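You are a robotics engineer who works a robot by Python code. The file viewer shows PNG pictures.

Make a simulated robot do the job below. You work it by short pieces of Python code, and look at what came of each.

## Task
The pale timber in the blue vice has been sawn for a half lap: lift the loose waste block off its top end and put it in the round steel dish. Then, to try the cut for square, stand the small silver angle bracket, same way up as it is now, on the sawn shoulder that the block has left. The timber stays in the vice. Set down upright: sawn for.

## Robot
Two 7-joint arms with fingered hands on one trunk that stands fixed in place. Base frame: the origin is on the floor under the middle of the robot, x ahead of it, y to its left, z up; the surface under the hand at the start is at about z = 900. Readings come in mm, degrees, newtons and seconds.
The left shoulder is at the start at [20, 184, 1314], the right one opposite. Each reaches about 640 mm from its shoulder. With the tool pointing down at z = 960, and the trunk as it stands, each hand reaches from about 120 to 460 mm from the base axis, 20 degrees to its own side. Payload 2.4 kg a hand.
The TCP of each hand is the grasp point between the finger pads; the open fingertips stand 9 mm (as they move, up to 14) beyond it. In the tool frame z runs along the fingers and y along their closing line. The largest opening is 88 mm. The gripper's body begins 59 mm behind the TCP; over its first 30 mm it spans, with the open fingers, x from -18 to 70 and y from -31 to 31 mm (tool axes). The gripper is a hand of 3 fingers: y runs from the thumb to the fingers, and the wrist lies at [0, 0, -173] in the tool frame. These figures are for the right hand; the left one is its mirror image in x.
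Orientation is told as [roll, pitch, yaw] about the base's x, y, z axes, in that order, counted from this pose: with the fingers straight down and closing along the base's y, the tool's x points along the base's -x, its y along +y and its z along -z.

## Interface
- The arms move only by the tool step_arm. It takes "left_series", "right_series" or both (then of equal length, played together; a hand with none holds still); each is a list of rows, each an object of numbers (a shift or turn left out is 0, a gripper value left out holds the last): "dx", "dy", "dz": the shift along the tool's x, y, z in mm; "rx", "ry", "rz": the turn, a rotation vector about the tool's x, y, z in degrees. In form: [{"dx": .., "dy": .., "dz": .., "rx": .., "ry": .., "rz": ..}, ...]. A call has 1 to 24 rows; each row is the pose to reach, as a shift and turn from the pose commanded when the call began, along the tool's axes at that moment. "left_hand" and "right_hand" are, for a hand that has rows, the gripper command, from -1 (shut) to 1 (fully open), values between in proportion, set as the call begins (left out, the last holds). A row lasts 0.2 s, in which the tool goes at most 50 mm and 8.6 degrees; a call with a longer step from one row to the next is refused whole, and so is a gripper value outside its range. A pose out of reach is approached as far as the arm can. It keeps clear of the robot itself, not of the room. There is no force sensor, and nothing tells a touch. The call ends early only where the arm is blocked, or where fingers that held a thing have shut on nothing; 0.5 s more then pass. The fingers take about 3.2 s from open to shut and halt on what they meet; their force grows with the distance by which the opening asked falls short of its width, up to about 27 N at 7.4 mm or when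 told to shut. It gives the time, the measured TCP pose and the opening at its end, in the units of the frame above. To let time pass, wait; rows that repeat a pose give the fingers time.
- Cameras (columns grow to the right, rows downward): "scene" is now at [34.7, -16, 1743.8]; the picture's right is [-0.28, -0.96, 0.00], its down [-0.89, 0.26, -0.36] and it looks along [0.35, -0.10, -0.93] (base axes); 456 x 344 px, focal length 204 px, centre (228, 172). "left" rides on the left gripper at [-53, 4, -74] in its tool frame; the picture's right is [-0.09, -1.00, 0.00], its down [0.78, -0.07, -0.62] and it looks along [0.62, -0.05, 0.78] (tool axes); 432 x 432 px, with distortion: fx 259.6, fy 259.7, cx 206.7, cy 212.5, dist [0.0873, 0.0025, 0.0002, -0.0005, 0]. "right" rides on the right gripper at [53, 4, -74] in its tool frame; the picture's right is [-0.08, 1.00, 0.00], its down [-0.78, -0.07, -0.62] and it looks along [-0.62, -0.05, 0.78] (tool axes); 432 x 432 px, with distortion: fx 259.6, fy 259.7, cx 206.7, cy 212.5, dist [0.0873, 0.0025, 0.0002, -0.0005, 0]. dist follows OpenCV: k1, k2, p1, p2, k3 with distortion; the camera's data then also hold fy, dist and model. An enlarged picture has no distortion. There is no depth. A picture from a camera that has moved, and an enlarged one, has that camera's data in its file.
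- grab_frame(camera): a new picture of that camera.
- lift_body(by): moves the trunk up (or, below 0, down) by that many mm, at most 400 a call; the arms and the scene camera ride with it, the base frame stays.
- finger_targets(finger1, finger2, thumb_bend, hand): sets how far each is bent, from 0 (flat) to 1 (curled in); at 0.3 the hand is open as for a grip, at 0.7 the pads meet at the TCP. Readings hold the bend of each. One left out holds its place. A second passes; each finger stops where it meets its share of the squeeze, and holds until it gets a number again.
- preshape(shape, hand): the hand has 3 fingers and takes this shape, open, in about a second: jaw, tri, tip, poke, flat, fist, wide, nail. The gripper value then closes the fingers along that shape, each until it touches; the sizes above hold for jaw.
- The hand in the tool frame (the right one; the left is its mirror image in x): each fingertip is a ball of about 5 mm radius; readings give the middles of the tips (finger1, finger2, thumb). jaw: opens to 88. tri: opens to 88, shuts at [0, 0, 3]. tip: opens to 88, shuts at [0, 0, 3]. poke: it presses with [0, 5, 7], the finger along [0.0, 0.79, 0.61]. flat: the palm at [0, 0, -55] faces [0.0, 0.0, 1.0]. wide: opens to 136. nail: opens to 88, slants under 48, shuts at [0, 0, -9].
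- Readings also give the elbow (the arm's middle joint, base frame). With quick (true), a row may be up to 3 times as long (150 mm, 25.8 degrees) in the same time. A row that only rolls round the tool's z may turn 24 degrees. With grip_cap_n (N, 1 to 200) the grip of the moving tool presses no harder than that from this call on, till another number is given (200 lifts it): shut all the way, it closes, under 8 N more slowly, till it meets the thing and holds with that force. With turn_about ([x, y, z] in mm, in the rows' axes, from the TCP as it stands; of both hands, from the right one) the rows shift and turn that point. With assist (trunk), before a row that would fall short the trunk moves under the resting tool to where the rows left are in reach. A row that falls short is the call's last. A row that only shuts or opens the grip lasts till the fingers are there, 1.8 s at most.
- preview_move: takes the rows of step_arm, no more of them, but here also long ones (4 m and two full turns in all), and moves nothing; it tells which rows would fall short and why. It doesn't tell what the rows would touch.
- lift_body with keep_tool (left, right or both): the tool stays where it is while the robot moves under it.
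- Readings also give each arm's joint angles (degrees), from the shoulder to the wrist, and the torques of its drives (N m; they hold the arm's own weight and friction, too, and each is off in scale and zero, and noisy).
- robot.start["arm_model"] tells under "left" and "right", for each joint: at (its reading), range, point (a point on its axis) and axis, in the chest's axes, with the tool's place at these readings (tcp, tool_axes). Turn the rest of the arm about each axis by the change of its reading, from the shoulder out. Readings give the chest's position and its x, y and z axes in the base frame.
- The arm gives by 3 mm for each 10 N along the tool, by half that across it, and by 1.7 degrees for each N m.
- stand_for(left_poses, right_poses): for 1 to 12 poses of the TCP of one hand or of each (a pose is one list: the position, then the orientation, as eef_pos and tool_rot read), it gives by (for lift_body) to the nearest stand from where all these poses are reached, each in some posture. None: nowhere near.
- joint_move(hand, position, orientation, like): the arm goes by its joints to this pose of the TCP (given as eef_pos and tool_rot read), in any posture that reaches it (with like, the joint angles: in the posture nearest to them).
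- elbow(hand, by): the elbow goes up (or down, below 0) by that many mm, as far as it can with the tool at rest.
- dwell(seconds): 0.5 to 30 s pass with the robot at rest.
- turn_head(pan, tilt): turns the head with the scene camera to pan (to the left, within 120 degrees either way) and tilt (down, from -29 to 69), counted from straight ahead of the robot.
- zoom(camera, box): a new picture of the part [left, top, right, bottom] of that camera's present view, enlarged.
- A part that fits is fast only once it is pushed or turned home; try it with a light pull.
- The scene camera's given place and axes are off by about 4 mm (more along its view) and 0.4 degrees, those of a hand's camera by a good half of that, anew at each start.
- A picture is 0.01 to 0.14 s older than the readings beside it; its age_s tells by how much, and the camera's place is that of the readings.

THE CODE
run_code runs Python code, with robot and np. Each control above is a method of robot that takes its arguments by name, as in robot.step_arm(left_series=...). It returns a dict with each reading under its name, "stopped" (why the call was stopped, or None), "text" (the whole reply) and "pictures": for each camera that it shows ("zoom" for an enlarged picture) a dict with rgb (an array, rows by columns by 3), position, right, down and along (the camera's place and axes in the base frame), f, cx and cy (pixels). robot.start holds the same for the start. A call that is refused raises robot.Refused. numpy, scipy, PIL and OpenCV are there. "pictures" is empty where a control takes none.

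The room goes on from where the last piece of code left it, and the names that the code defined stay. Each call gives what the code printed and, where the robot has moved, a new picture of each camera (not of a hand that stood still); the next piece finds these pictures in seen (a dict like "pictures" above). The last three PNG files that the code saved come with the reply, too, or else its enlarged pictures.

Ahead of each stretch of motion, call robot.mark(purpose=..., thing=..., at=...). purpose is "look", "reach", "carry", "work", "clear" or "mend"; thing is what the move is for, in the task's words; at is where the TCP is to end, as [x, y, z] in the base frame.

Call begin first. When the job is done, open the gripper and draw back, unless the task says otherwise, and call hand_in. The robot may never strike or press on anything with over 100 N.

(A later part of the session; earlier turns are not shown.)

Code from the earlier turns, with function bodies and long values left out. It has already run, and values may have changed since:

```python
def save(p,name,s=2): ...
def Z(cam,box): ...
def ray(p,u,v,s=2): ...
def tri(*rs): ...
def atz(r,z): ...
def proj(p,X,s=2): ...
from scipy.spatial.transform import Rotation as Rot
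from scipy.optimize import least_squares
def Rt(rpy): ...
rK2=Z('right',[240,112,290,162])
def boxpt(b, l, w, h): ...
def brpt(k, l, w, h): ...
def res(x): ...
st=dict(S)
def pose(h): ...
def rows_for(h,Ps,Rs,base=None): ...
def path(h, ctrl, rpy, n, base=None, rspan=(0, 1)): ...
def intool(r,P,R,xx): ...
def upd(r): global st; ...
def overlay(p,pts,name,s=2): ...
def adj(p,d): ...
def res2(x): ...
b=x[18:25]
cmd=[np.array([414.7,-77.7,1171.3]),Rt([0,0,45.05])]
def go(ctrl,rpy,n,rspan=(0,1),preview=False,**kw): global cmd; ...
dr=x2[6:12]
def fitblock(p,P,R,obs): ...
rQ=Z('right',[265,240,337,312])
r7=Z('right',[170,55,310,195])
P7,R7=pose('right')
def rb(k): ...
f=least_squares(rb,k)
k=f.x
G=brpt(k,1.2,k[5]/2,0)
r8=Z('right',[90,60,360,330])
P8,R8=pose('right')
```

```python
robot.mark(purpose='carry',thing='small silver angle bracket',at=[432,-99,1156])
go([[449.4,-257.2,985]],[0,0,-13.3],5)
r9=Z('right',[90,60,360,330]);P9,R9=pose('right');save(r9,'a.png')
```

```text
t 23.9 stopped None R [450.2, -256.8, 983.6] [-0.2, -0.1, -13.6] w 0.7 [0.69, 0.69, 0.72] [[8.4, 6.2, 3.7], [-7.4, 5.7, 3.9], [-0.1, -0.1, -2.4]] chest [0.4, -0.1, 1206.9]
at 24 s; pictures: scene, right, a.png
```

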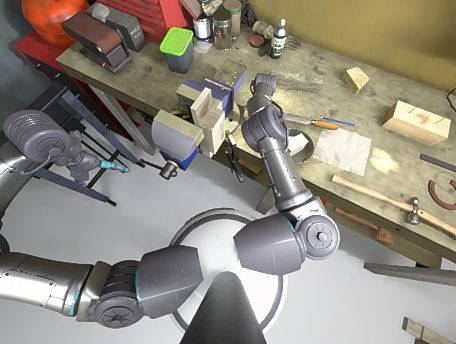

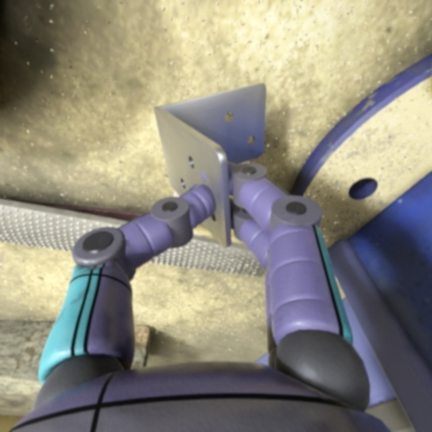

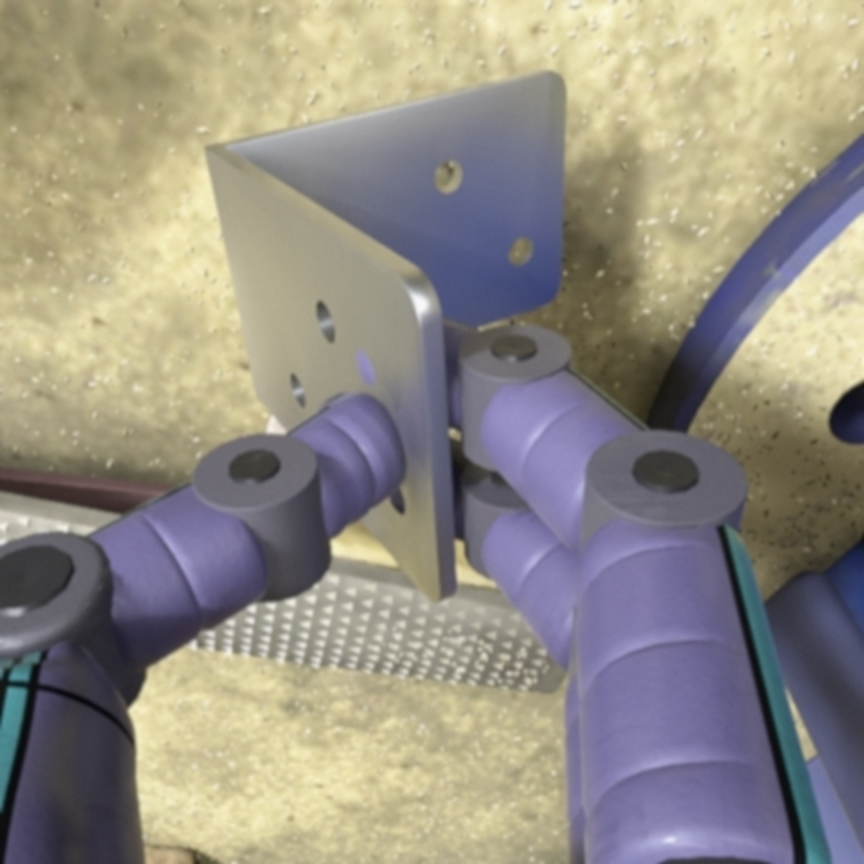

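```python
# bracket frame: l along base leg, w across (near side 0), h up
def brl(l,w,h): return np.array([k[5]/2-w,l-1.2,-(h-42.5)])   # nominal tool coords
def to_lwh(X):
    a=np.radians(k[3]);u=np.array([np.cos(a),np.sin(a),0]);v=np.array([np.sin(a),-np.cos(a),0]);d=X-k[:3];return (d@u,d@v,d[2])
holes=[to_lwh(atz(ray(adj(r7,dr),*uv),k[2]+2.4)) for uv in [(540,228),(663,375),(401,395)]];print(np.array(holes))
def fitbr(p,P,R,obs,y0=np.zeros(6)):
    q=adj(p,dr)
    def rs(y):
        M=Rot.from_rotvec(np.radians(y[3:])).as_matrix();o=[]
        for lwh,uv,s in obs: o.extend((proj(q,P+R@(y[:3]+M@brl(*lwh)))-uv)/s)
        return o
    f=least_squares(rs,y0);return f.x,f.fun
y8,e=fitbr(r8,P8,R8,[((0,0,0),(334,133),2),(holes[0],(611,202),1.5),(holes[1],(695,300),1.5),(holes[2],(504,314),3),((k[4],0,2.4),(793,96),3),((1.2,0,k[6]),(337,362),6),((1.2,k[5],k[6]),(376,682),6)]);print(y8,e)
y9,e=fitbr(r9,P9,R9,[((0,0,0),(205,147),2),(holes[0],(448,176),1.5),(holes[1],(520,251),1.5),((k[4],0,2.4),(567,68),3),((1.2,0,k[6]),(428,285),6),((1.2,k[5],k[6]),(447,608),6),((0,k[5],0),(255,396),4)]);print(y9,e)
import time
time.sleep(1.5)
g=robot.grab_frame(camera='right');print(g['text'])
r10=Z('right',[90,60,360,330]);save(r10,'a.png')
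save(Z('scene',[228,95,288,140]),'b.png')
```

```text
[[36.77 11.53  2.4 ]
 [50.37 27.35  2.4 ]
 [22.54 27.24  2.4 ]]
[ 0.94 -1.22 -2.09  1.04  0.    0.16] [ 0.1   0.34 -0.09 -0.12 -0.67 -0.38  0.4   0.19  0.97  0.29 -0.26 -0.36
  0.15  0.38]
[ 0.4  -0.    5.07 27.06 -1.89 -0.21] [-0.12  0.05 -0.01 -0.1  -0.11 -0.05  0.14  0.34 -0.1  -0.14  0.19  0.34
  0.34 -0.33]
taken
at 24 s; pictures: a.png, b.png
```

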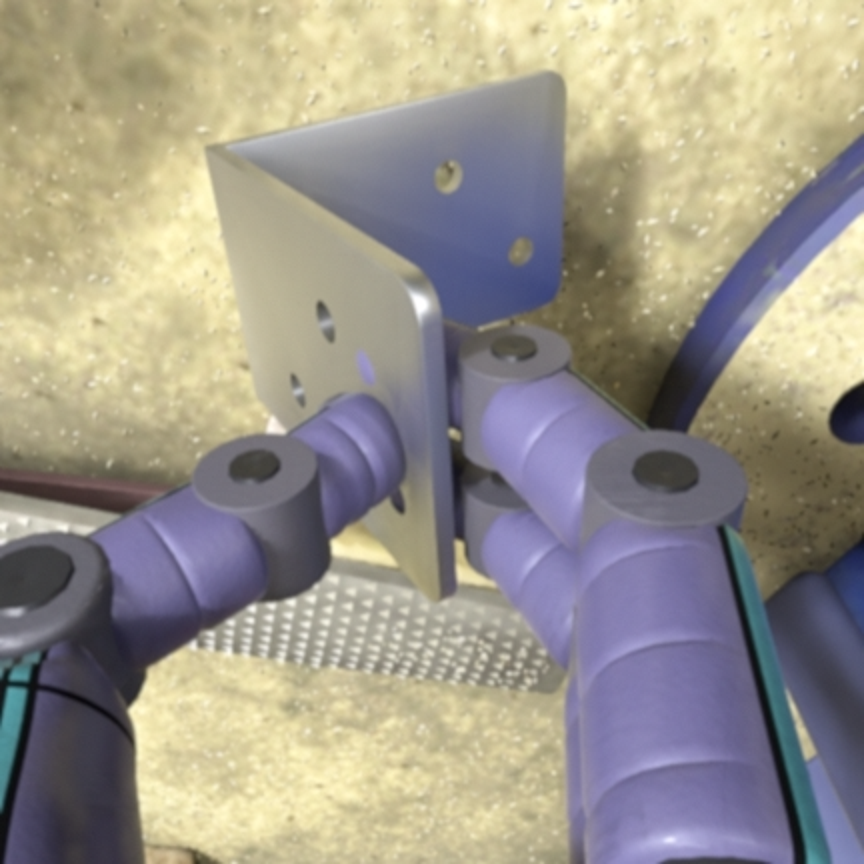

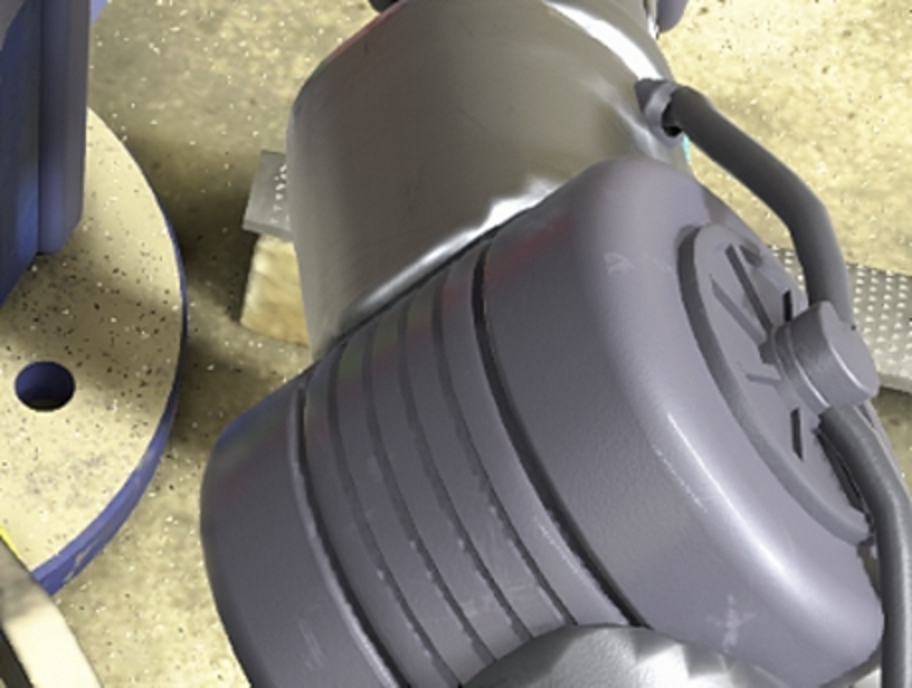

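```python
a=np.radians(b[3]);U=np.array([np.cos(a),np.sin(a),0]);V=np.array([-np.sin(a),np.cos(a),0]);A0=boxpt(b,0,0,1)
def sh(u,v,z): return A0+U*u+V*v+np.array([0,0,z])
def tosh(X): d=np.array(X)-A0;return np.array([d@U,d@V,d[2]])
def corners(y):
    M=Rot.from_rotvec(np.radians(y[3:])).as_matrix()
    return np.array([y[:3]+M@brl(l,w,h) for l,h in[(k[4],0),(0,0),(0,k[6])] for w in (0,k[5])])
print(corners(y9))
hov=sh(42.6,13,86);print(hov)
ctrl=[[445,-257,1110],[395,-205,1235],[385,-125,1230],hov]
rr,Ps=path('right',ctrl,[0,0,44.8],22,base=cmd,rspan=(.1,.9))
for row,p in zip(rr,Ps):
    Rw=cmd[1]@Rot.from_rotvec(np.radians([row['rx'],row['ry'],row['rz']])).as_matrix()
    C=np.array([tosh(p+Rw@c) for c in corners(y9)]);print(p,'vmax %.0f zmin %.0f umin %.0f'%(C[:,1].max(),C[:,2].min(),C[:,0].min()))
print(robot.preview_move(right_series=rr)['text'])
```

```text
[[ 18.48  32.08  69.87]
 [-20.94  32.51  68.65]
 [ 18.72 -20.62  42.96]
 [-20.7  -20.18  41.74]
 [ 20.66   6.39  -9.9 ]
 [-18.76   6.83 -11.12]]
[ 409.5   -85.43 1199.47]
[ 449.32 -257.19  987.05] vmax -41 zmin -196 umin 160
[ 449.05 -257.11  992.95] vmax -41 zmin -190 umin 160
[ 448.48 -256.8  1002.3 ] vmax -41 zmin -181 umin 159
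[ 447.45 -256.07 1014.69] vmax -41 zmin -169 umin 158
[ 445.84 -254.68 1029.7 ] vmax -41 zmin -154 umin 155
[ 443.53 -252.39 1046.85] vmax -42 zmin -136 umin 151
[ 440.46 -248.99 1065.69] vmax -42 zmin -118 umin 145
[ 436.62 -244.27 1085.72] vmax -42 zmin -98 umin 139
[ 432.05 -238.04 1106.4 ] vmax -42 zmin -77 umin 130
[ 426.87 -230.11 1127.2 ] vmax -41 zmin -56 umin 121
[ 421.23 -220.32 1147.5 ] vmax -39 zmin -36 umin 110
[ 415.37 -208.51 1166.63] vmax -37 zmin -17 umin 97
[ 409.61 -194.6  1183.8 ] vmax -33 zmin 0 umin 84
[ 404.41 -178.61 1198.08] vmax -28 zmin 15 umin 70
[ 400.38 -160.92 1208.43] vmax -20 zmin 25 umin 55
[ 398.18 -142.54 1214.01] vmax -11 zmin 31 umin 41
[ 398.18 -125.15 1214.84] vmax -1 zmin 31 umin 30
[ 400.1  -110.4  1212.17] vmax 10 zmin 29 umin 21
[ 403.12  -99.13 1207.88] vmax 20 zmin 25 umin 15
[ 406.26  -91.39 1203.63] vmax 27 zmin 20 umin 12
[ 408.62  -86.91 1200.59] vmax 32 zmin 17 umin 10
[ 409.5   -85.43 1199.47] vmax 34 zmin 16 umin 10
every row is in reach
right fingertips at the last pose, as now bent (base frame): [[400.0, -87.0, 1195.0], [411.0, -75.0, 1195.0], [410.0, -85.0, 1201.0]]
at 24 s; pictures: scene
```

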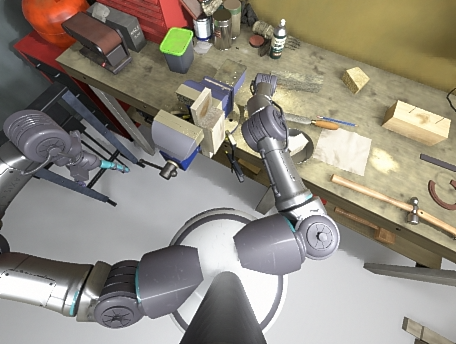

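```python
go(ctrl,[0,0,44.8],22,rspan=(.1,.9))
r11=Z('right',[90,30,360,300]);P11,R11=pose('right')
overlay(adj(r11,dr),[sh(0,0,0),sh(b[4],0,0),sh(b[4],42,0),sh(0,42,0),sh(0,42,68),sh(b[4],42,68)],'a.png')
```

```text
t 28.6 stopped None R [409.7, -85.4, 1198.6] [0.0, 0.0, 44.6] w 0.0 [0.7, 0.7, 0.74] [[7.8, 4.4, 4.4], [-7.4, 5.0, 4.1], [0.6, -0.4, 1.1]] chest [1.0, 0.4, 1208.6]
[ 370.32  -64.26 1113.47] [600.24 168.95]
[ 426.26 -120.89 1113.47] [152.31 209.32]
[ 456.14  -91.38 1113.47] [201.56 418.95]
[ 400.2   -34.74 1113.47] [584.  389.5]
[ 400.2   -34.74 1181.47] [675.57 603.26]
[ 456.14  -91.38 1181.47] [128.34 638.22]
at 29 s; pictures: scene, right, a.png
```

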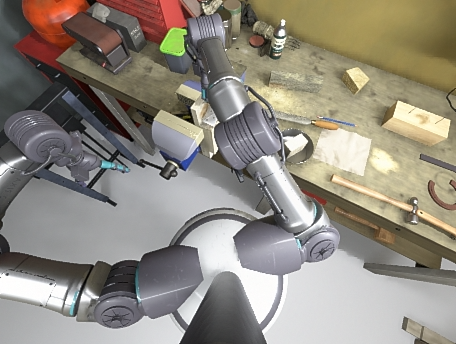

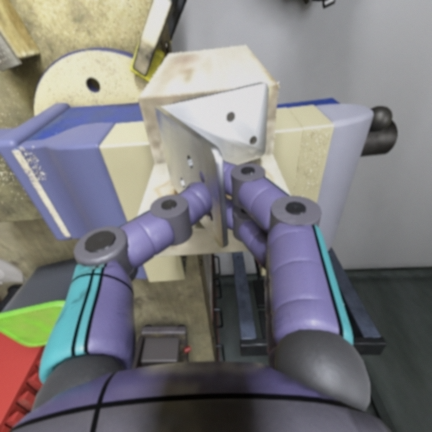

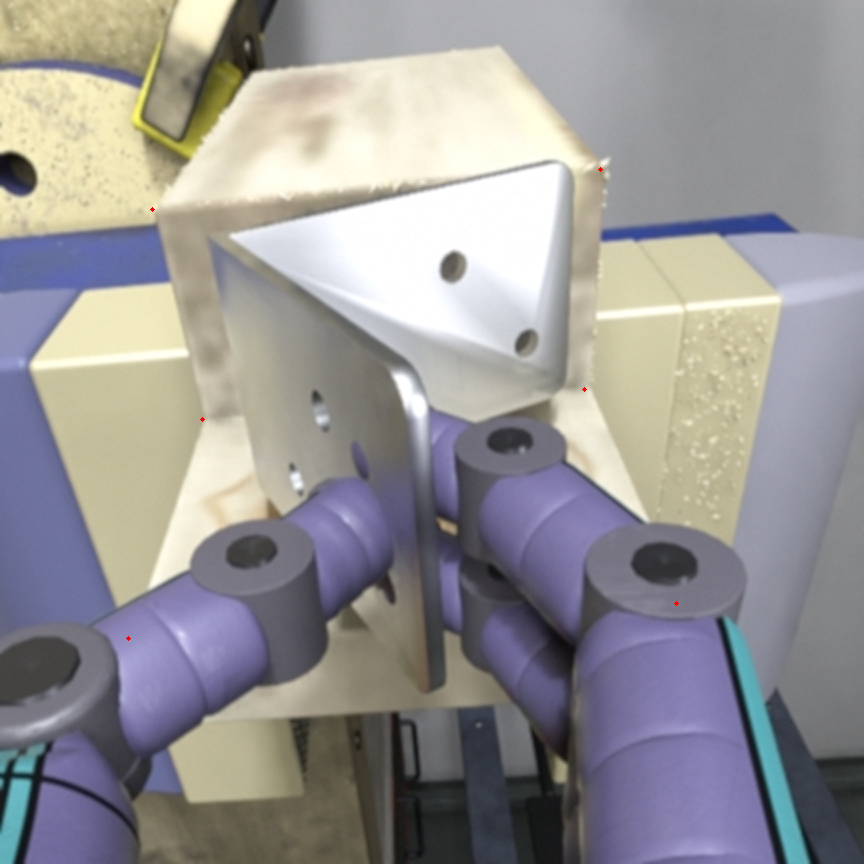

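```python
y11,e=fitbr(r11,P11,R11,[((0,0,0),(209,236),2),(holes[0],(453,266),1.5),(holes[1],(526,342),1.5),((k[4],0,2.4),(574,157),3),((1.2,0,k[6]),(410,375),6),((1.2,k[5],k[6]),(435,700),6),((0,k[5],0),(259,486),4)],y9);print(y11,e)
for c in corners(y11): print(tosh(P11+R11@c))
q=adj(r11,dr)
for uv in [(157,211),(604,171),(592,388),(205,419)]: print('sh',tosh(atz(ray(q,*uv),A0[2])))
print('tcp',tosh(P11),tosh(cmd[0]),R11.T@(r11['position']-P11),st['right_joint torques'])
```

```text
[ 0.54  0.05  7.34 25.26 -1.98 -0.6 ] [-0.51  0.18 -0.09 -0.    0.17 -0.19  0.31  0.69  0.08 -0.09  0.32 -0.
  0.18 -0.79]
[ 8.71 -5.69 14.01]
[ 8.05 33.72 15.24]
[62.22 -5.58 39.27]
[61.55 33.84 40.5 ]
[36.88 -7.68 92.95]
[36.22 31.74 94.18]
sh [78.84  0.36  0.  ]
sh [-0.67  0.39  0.  ]
sh [-1.59 41.8   0.  ]
sh [78.89 42.07  0.  ]
tcp [42.72 13.16 85.13] [42.6 13.  86. ] [ 52.5    5.01 -74.2 ] [6.23, 2.39, -1.11, -2.33, 0.05, 0.07, 0.08]
at 29 s; pictures: none, as the robot has not moved
```

```python
pts=[sh(42.8,14.2,85),sh(43.2,17,82),sh(43.6,19.1,77.5),sh(43.8,19.7,73.5),sh(44.2,19.7,70.8)]
for e in [.1,.25,.43,.62,.79,.91,.975,1]:
    th=np.radians(64+(40.8-64)*e);rad=78.8+(76.6-78.8)*e
    pts.append(sh(9.4+rad*np.cos(th),19.7,rad*np.sin(th)))
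print(np.array([tosh(p) for p in pts]))
yaws=[44.7,44.5,44.3,44.2]+[44.2]*9
Rs=[Rt([0,0,a]) for a in yaws]
for c in corners(y11): print(tosh(pts[4]+Rs[4]@c))
rr=rows_for('right',pts,Rs,cmd)
t=robot.preview_move(right_series=rr)['text'];print(t)
if t.startswith('every row'):
    r=upd(robot.step_arm(right_series=rr));cmd=[pts[-1],Rs[-1]];print(st['right_joint torques'])
    r12=Z('right',[90,30,380,320]);P12,R12=pose('right')
    overlay(adj(r12,dr),[sh(-.8,0,0),sh(78.8,0,0),sh(78.8,42,0),sh(-.8,42,0)],'a.png')
```

```text
[[42.8  14.2  85.  ]
 [43.2  17.   82.  ]
 [43.6  19.1  77.5 ]
 [43.8  19.7  73.5 ]
 [44.2  19.7  70.8 ]
 [46.68 19.7  69.17]
 [50.63 19.7  66.5 ]
 [55.14 19.7  63.  ]
 [59.57 19.7  58.98]
 [63.25 19.7  55.13]
 [65.67 19.7  52.27]
 [66.92 19.7  50.67]
 [67.39 19.7  50.05]]
[10.06  1.08 -0.31]
[ 9.67 40.5   0.91]
[63.57  0.82 24.95]
[63.18 40.24 26.17]
[38.22 -1.1  78.62]
[37.83 38.32 79.85]
every row is in reach
right fingertips at the last pose, as now bent (base frame): [[423.0, -100.0, 1159.0], [434.0, -89.0, 1159.0], [433.0, -99.0, 1163.0]]
t 31.4 stopped None R [432.2, -97.2, 1164.0] [0.0, -0.1, 44.1] w 0.8 [0.72, 0.72, 0.7] [[8.3, 2.0, 1.8], [-8.0, 3.2, 1.9], [-0.3, -5.4, 2.2]] chest [0.9, 0.3, 1208.6]
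[6.66, 1.97, -0.95, -2.41, -0.01, 0.03, 0.07]
[ 369.75  -63.69 1113.47] [796.51 144.64]
[ 425.69 -120.32 1113.47] [249.99 199.49]
[ 455.57  -90.8  1113.47] [289.95 439.73]
[ 399.63  -34.17 1113.47] [736.63 402.85]
at 31 s; pictures: scene, right, a.png
```

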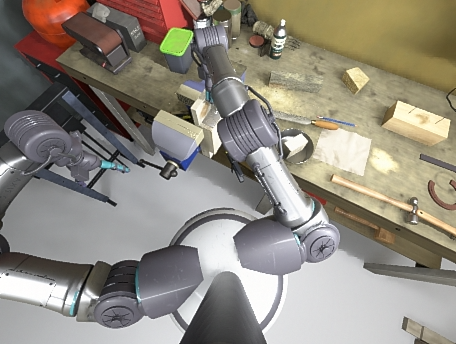

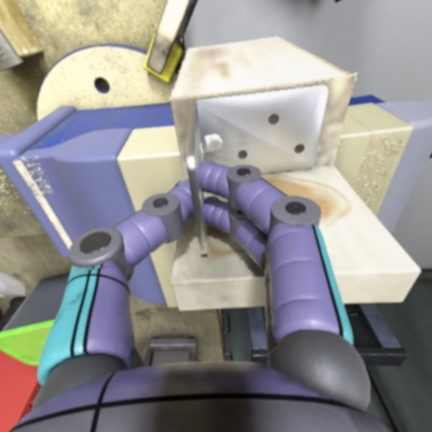

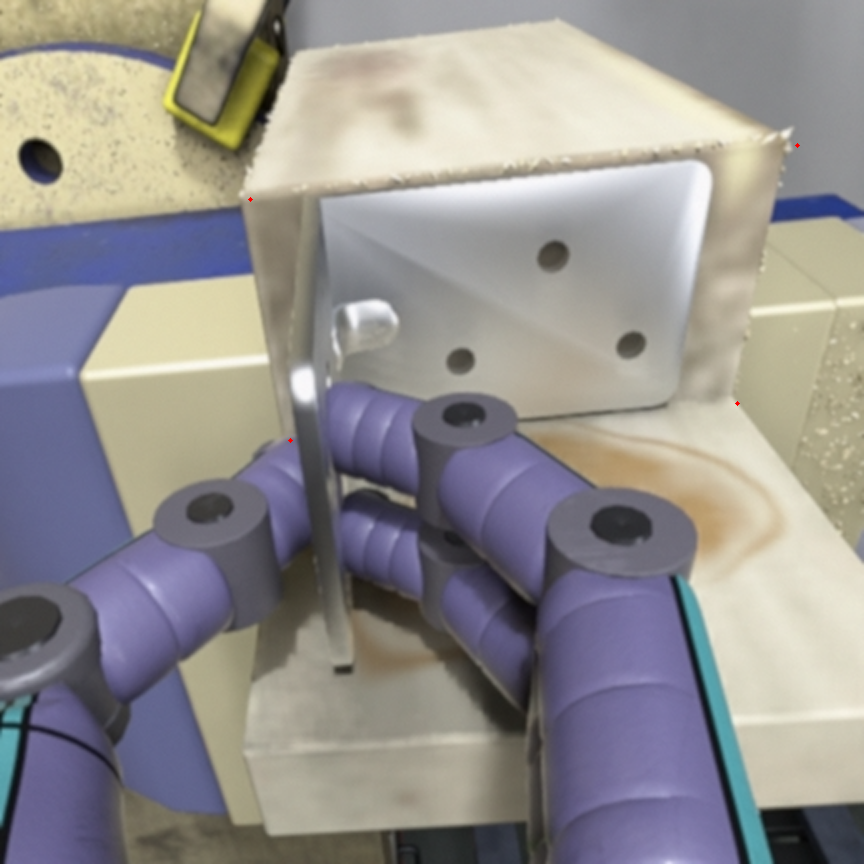

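```python
y12,e=fitbr(r12,P12,R12,[((0,0,0),(304,192),2),(holes[0],(553,256),1.5),(holes[1],(631,345),1.5),(holes[2],(460,361),1.5),((k[4],0,2.4),(716,158),3),((k[4],k[5],2.4),(676,402),3),((1.2,0,k[6]),(302,376),6),((1.2,k[5],k[6]),(344,679),6)],y8);print(y12,e)
for c in corners(y12): print(tosh(P12+R12@c))
q=adj(r12,dr)
for uv,uv2 in zip([(243,196),(783,142),(731,398),(283,436)],[(157,211),(604,171),(592,388),(205,419)]): print('sh',tosh(atz(ray(q,*uv),A0[2])),tosh(tri(ray(q,*uv),ray(adj(r11,dr),*uv2))[0]))
save(Z('right',[165,70,245,150]),'a.png');save(Z('right',[275,65,365,185]),'b.png')
```

```text
[ 2.26 -1.54  5.65  1.45 -0.74 -0.06] [-0.27  1.27  0.42 -0.58 -0.15 -0.19  0.03 -0.9   0.6   0.1  -0.88  1.31
 -0.02 -0.3  -0.08  0.32]
[11.42  0.01  0.63]
[11.75 39.45  1.21]
[70.57 -0.5   2.13]
[70.89 38.94  2.71]
[69.05 -1.36 61.49]
[69.38 38.07 62.07]
sh [79.76 -0.61  0.  ] [81.23  2.24 -9.27]
sh [ 1.22 -0.55  0.  ] [-2.38  1.83 -7.51]
sh [ 0.38 40.92  0.  ] [-3.51 45.8  -8.09]
sh [79.95 41.09  0.  ] [ 81.58  47.26 -10.32]
at 31 s; pictures: a.png, b.png
```

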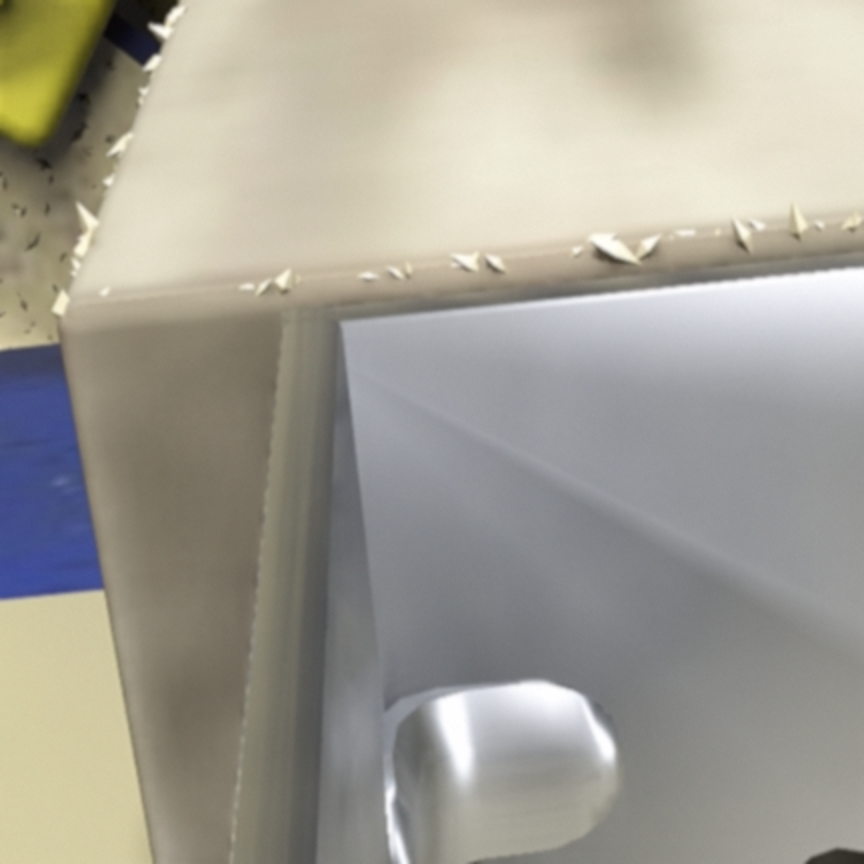

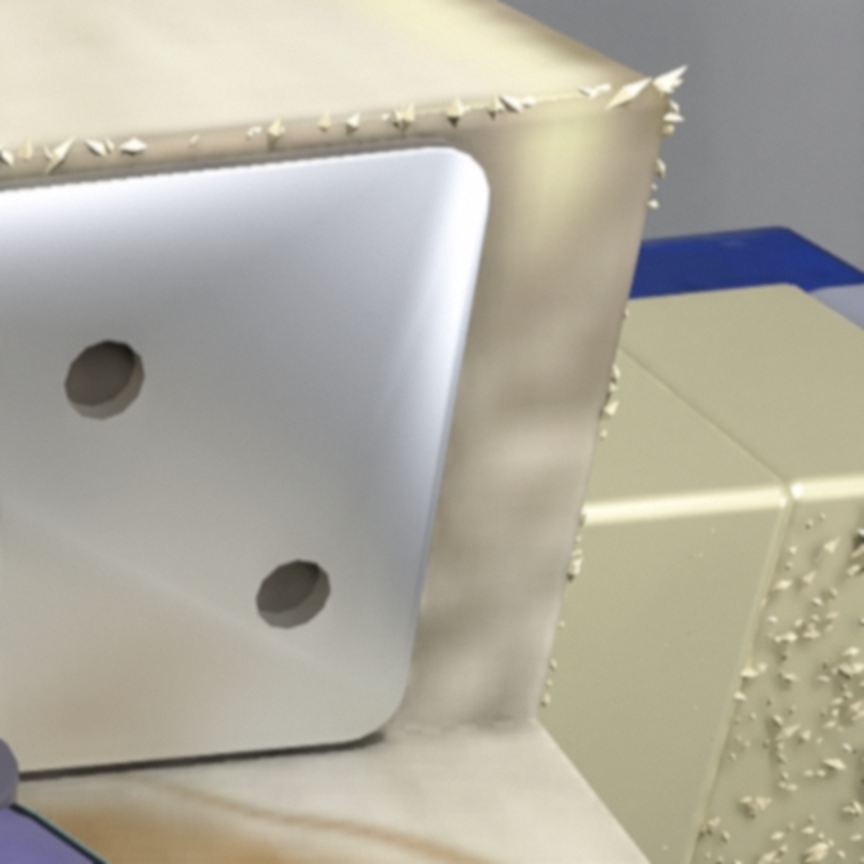

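```python
end=[300,-240,1270]
ctrl=[cmd[0]+[-2,-2,55],cmd[0]+[-12,-12,80],[370,-160,1265],end]
rr,Ps=path('right',ctrl,[0,0,44.2],13,base=cmd);print(np.array([tosh(p) for p in Ps]))
t=robot.preview_move(right_series=rr)['text'];print(t)
if t.startswith('every row'):
    robot.mark(purpose='clear',thing='small silver angle bracket',at=end)
    upd(robot.step_arm(right_series=[{}],right_hand=-0.4))
    if st['right_width']>25:
        go(ctrl,[0,0,44.2],13,right_hand=0.35)
```

```text
[[  67.39   19.46   54.22]
 [  67.39   18.37   65.78]
 [  67.42   14.88   83.11]
 [  67.53    5.27  103.27]
 [  67.88  -13.31  120.99]
 [  68.55  -38.06  133.61]
 [  69.52  -65.23  142.19]
 [  70.72  -92.44  148.  ]
 [  72.04 -117.93  151.84]
 [  73.36 -140.2   154.25]
 [  74.51 -157.81  155.63]
 [  75.32 -169.37  156.32]
 [  75.62 -173.53  156.53]]
every row is in reach
right fingertips at the last pose, as now bent (base frame): [[293.0, -244.0, 1268.0], [304.0, -232.0, 1268.0], [303.0, -243.0, 1268.0]]
t 33.0 stopped None R [431.6, -97.6, 1162.0] [0.0, -0.1, 44.1] w 39.8 [0.52, 0.52, 0.51] [[7.9, 24.4, 3.1], [-7.8, 25.0, 3.7], [0.3, -25.9, 2.1]] chest [0.9, 0.3, 1208.6]
t 36.1 stopped None R [298.4, -240.3, 1269.6] [0.0, -0.1, 44.1] w 89.5 [0.27, 0.27, 0.29] [[7.8, 51.0, 2.2], [-8.5, 51.7, 2.2], [0.1, -51.7, 2.8]] chest [-0.6, 0.9, 1207.9]
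at 36 s; pictures: scene, right
```

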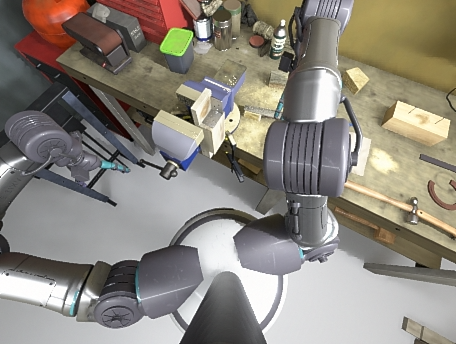

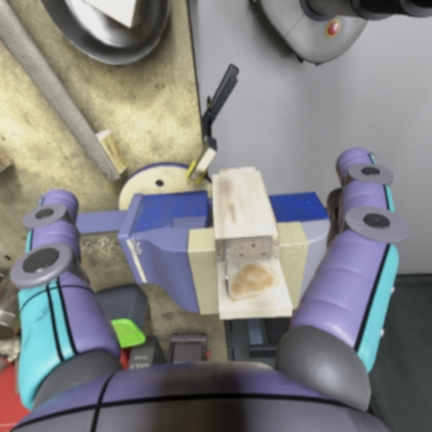

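```python
save(Z('scene',[172,82,248,139]),'a.png');save(Z('right',[200,215,310,325]),'b.png')
rz=Z('right',[30,0,180,100]);save(rz,'c.png')
Rb=Rt([0,0,15.5]);c=np.array([327.1,-366.6,0])+Rb@[3.3,.5,0]
for sx in(1,-1):
    for sy in (1,-1): print(proj(adj(rz,dr),c+Rb@[sx*20,sy*40,0]+[0,0,971]))
```

```text
[626.09 -24.59]
[ 165.2  -272.82]
[572.95 218.24]
[144.61   6.31]
at 36 s; pictures: a.png, b.png, c.png
```

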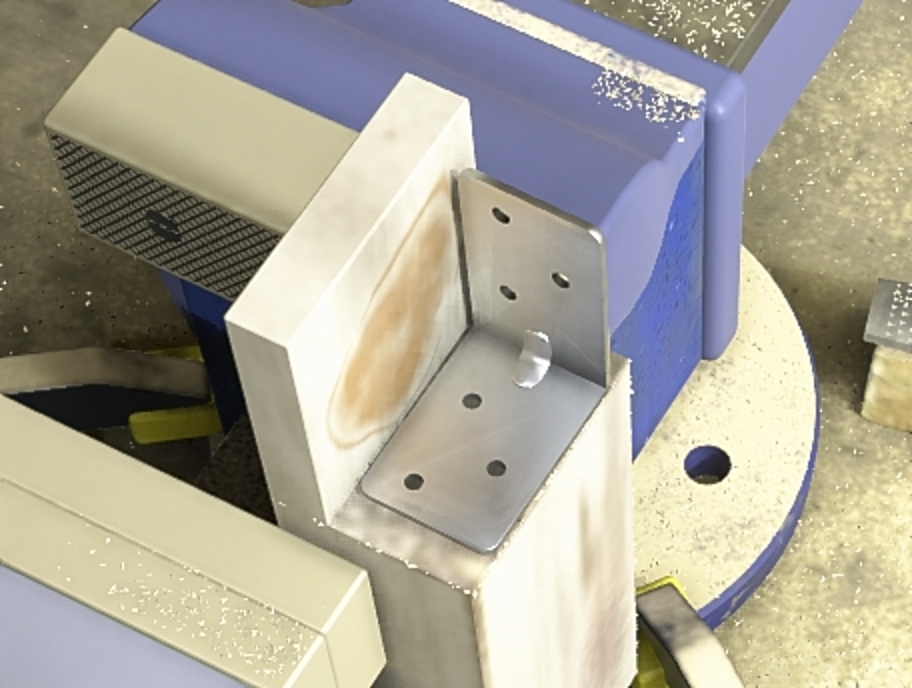

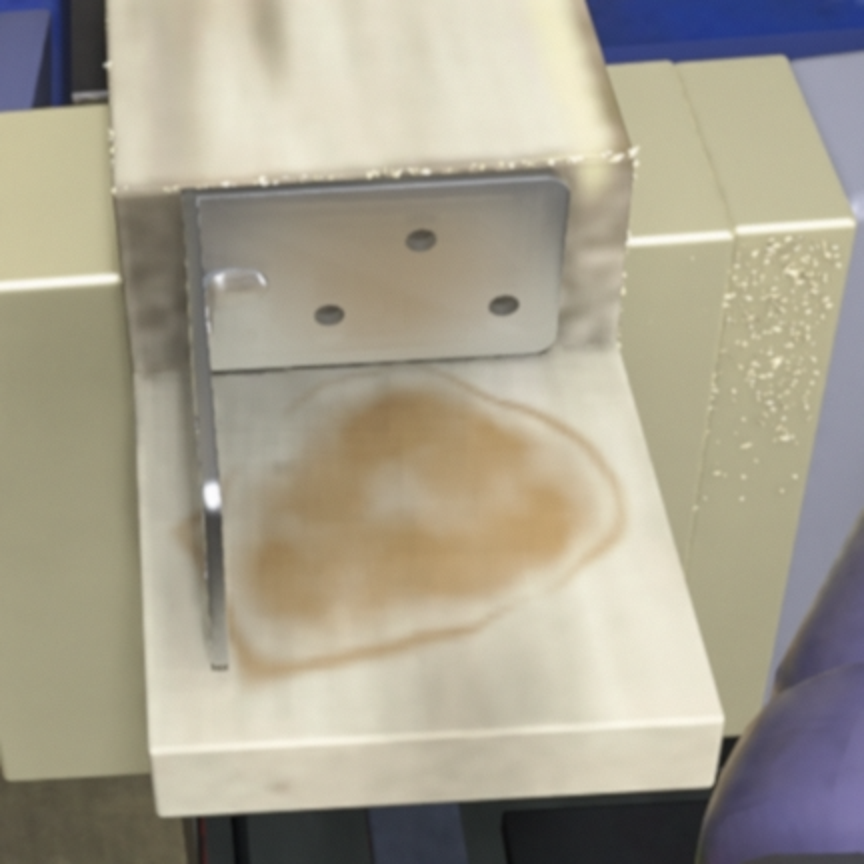

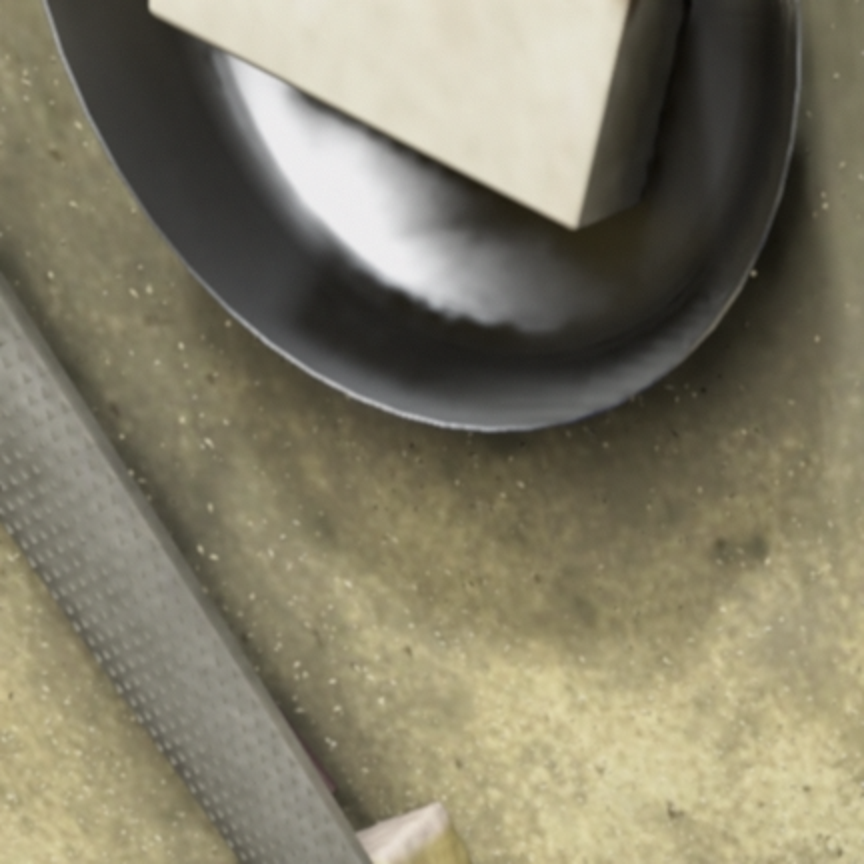

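Request:
hand_in()

```text
Handed in.
```

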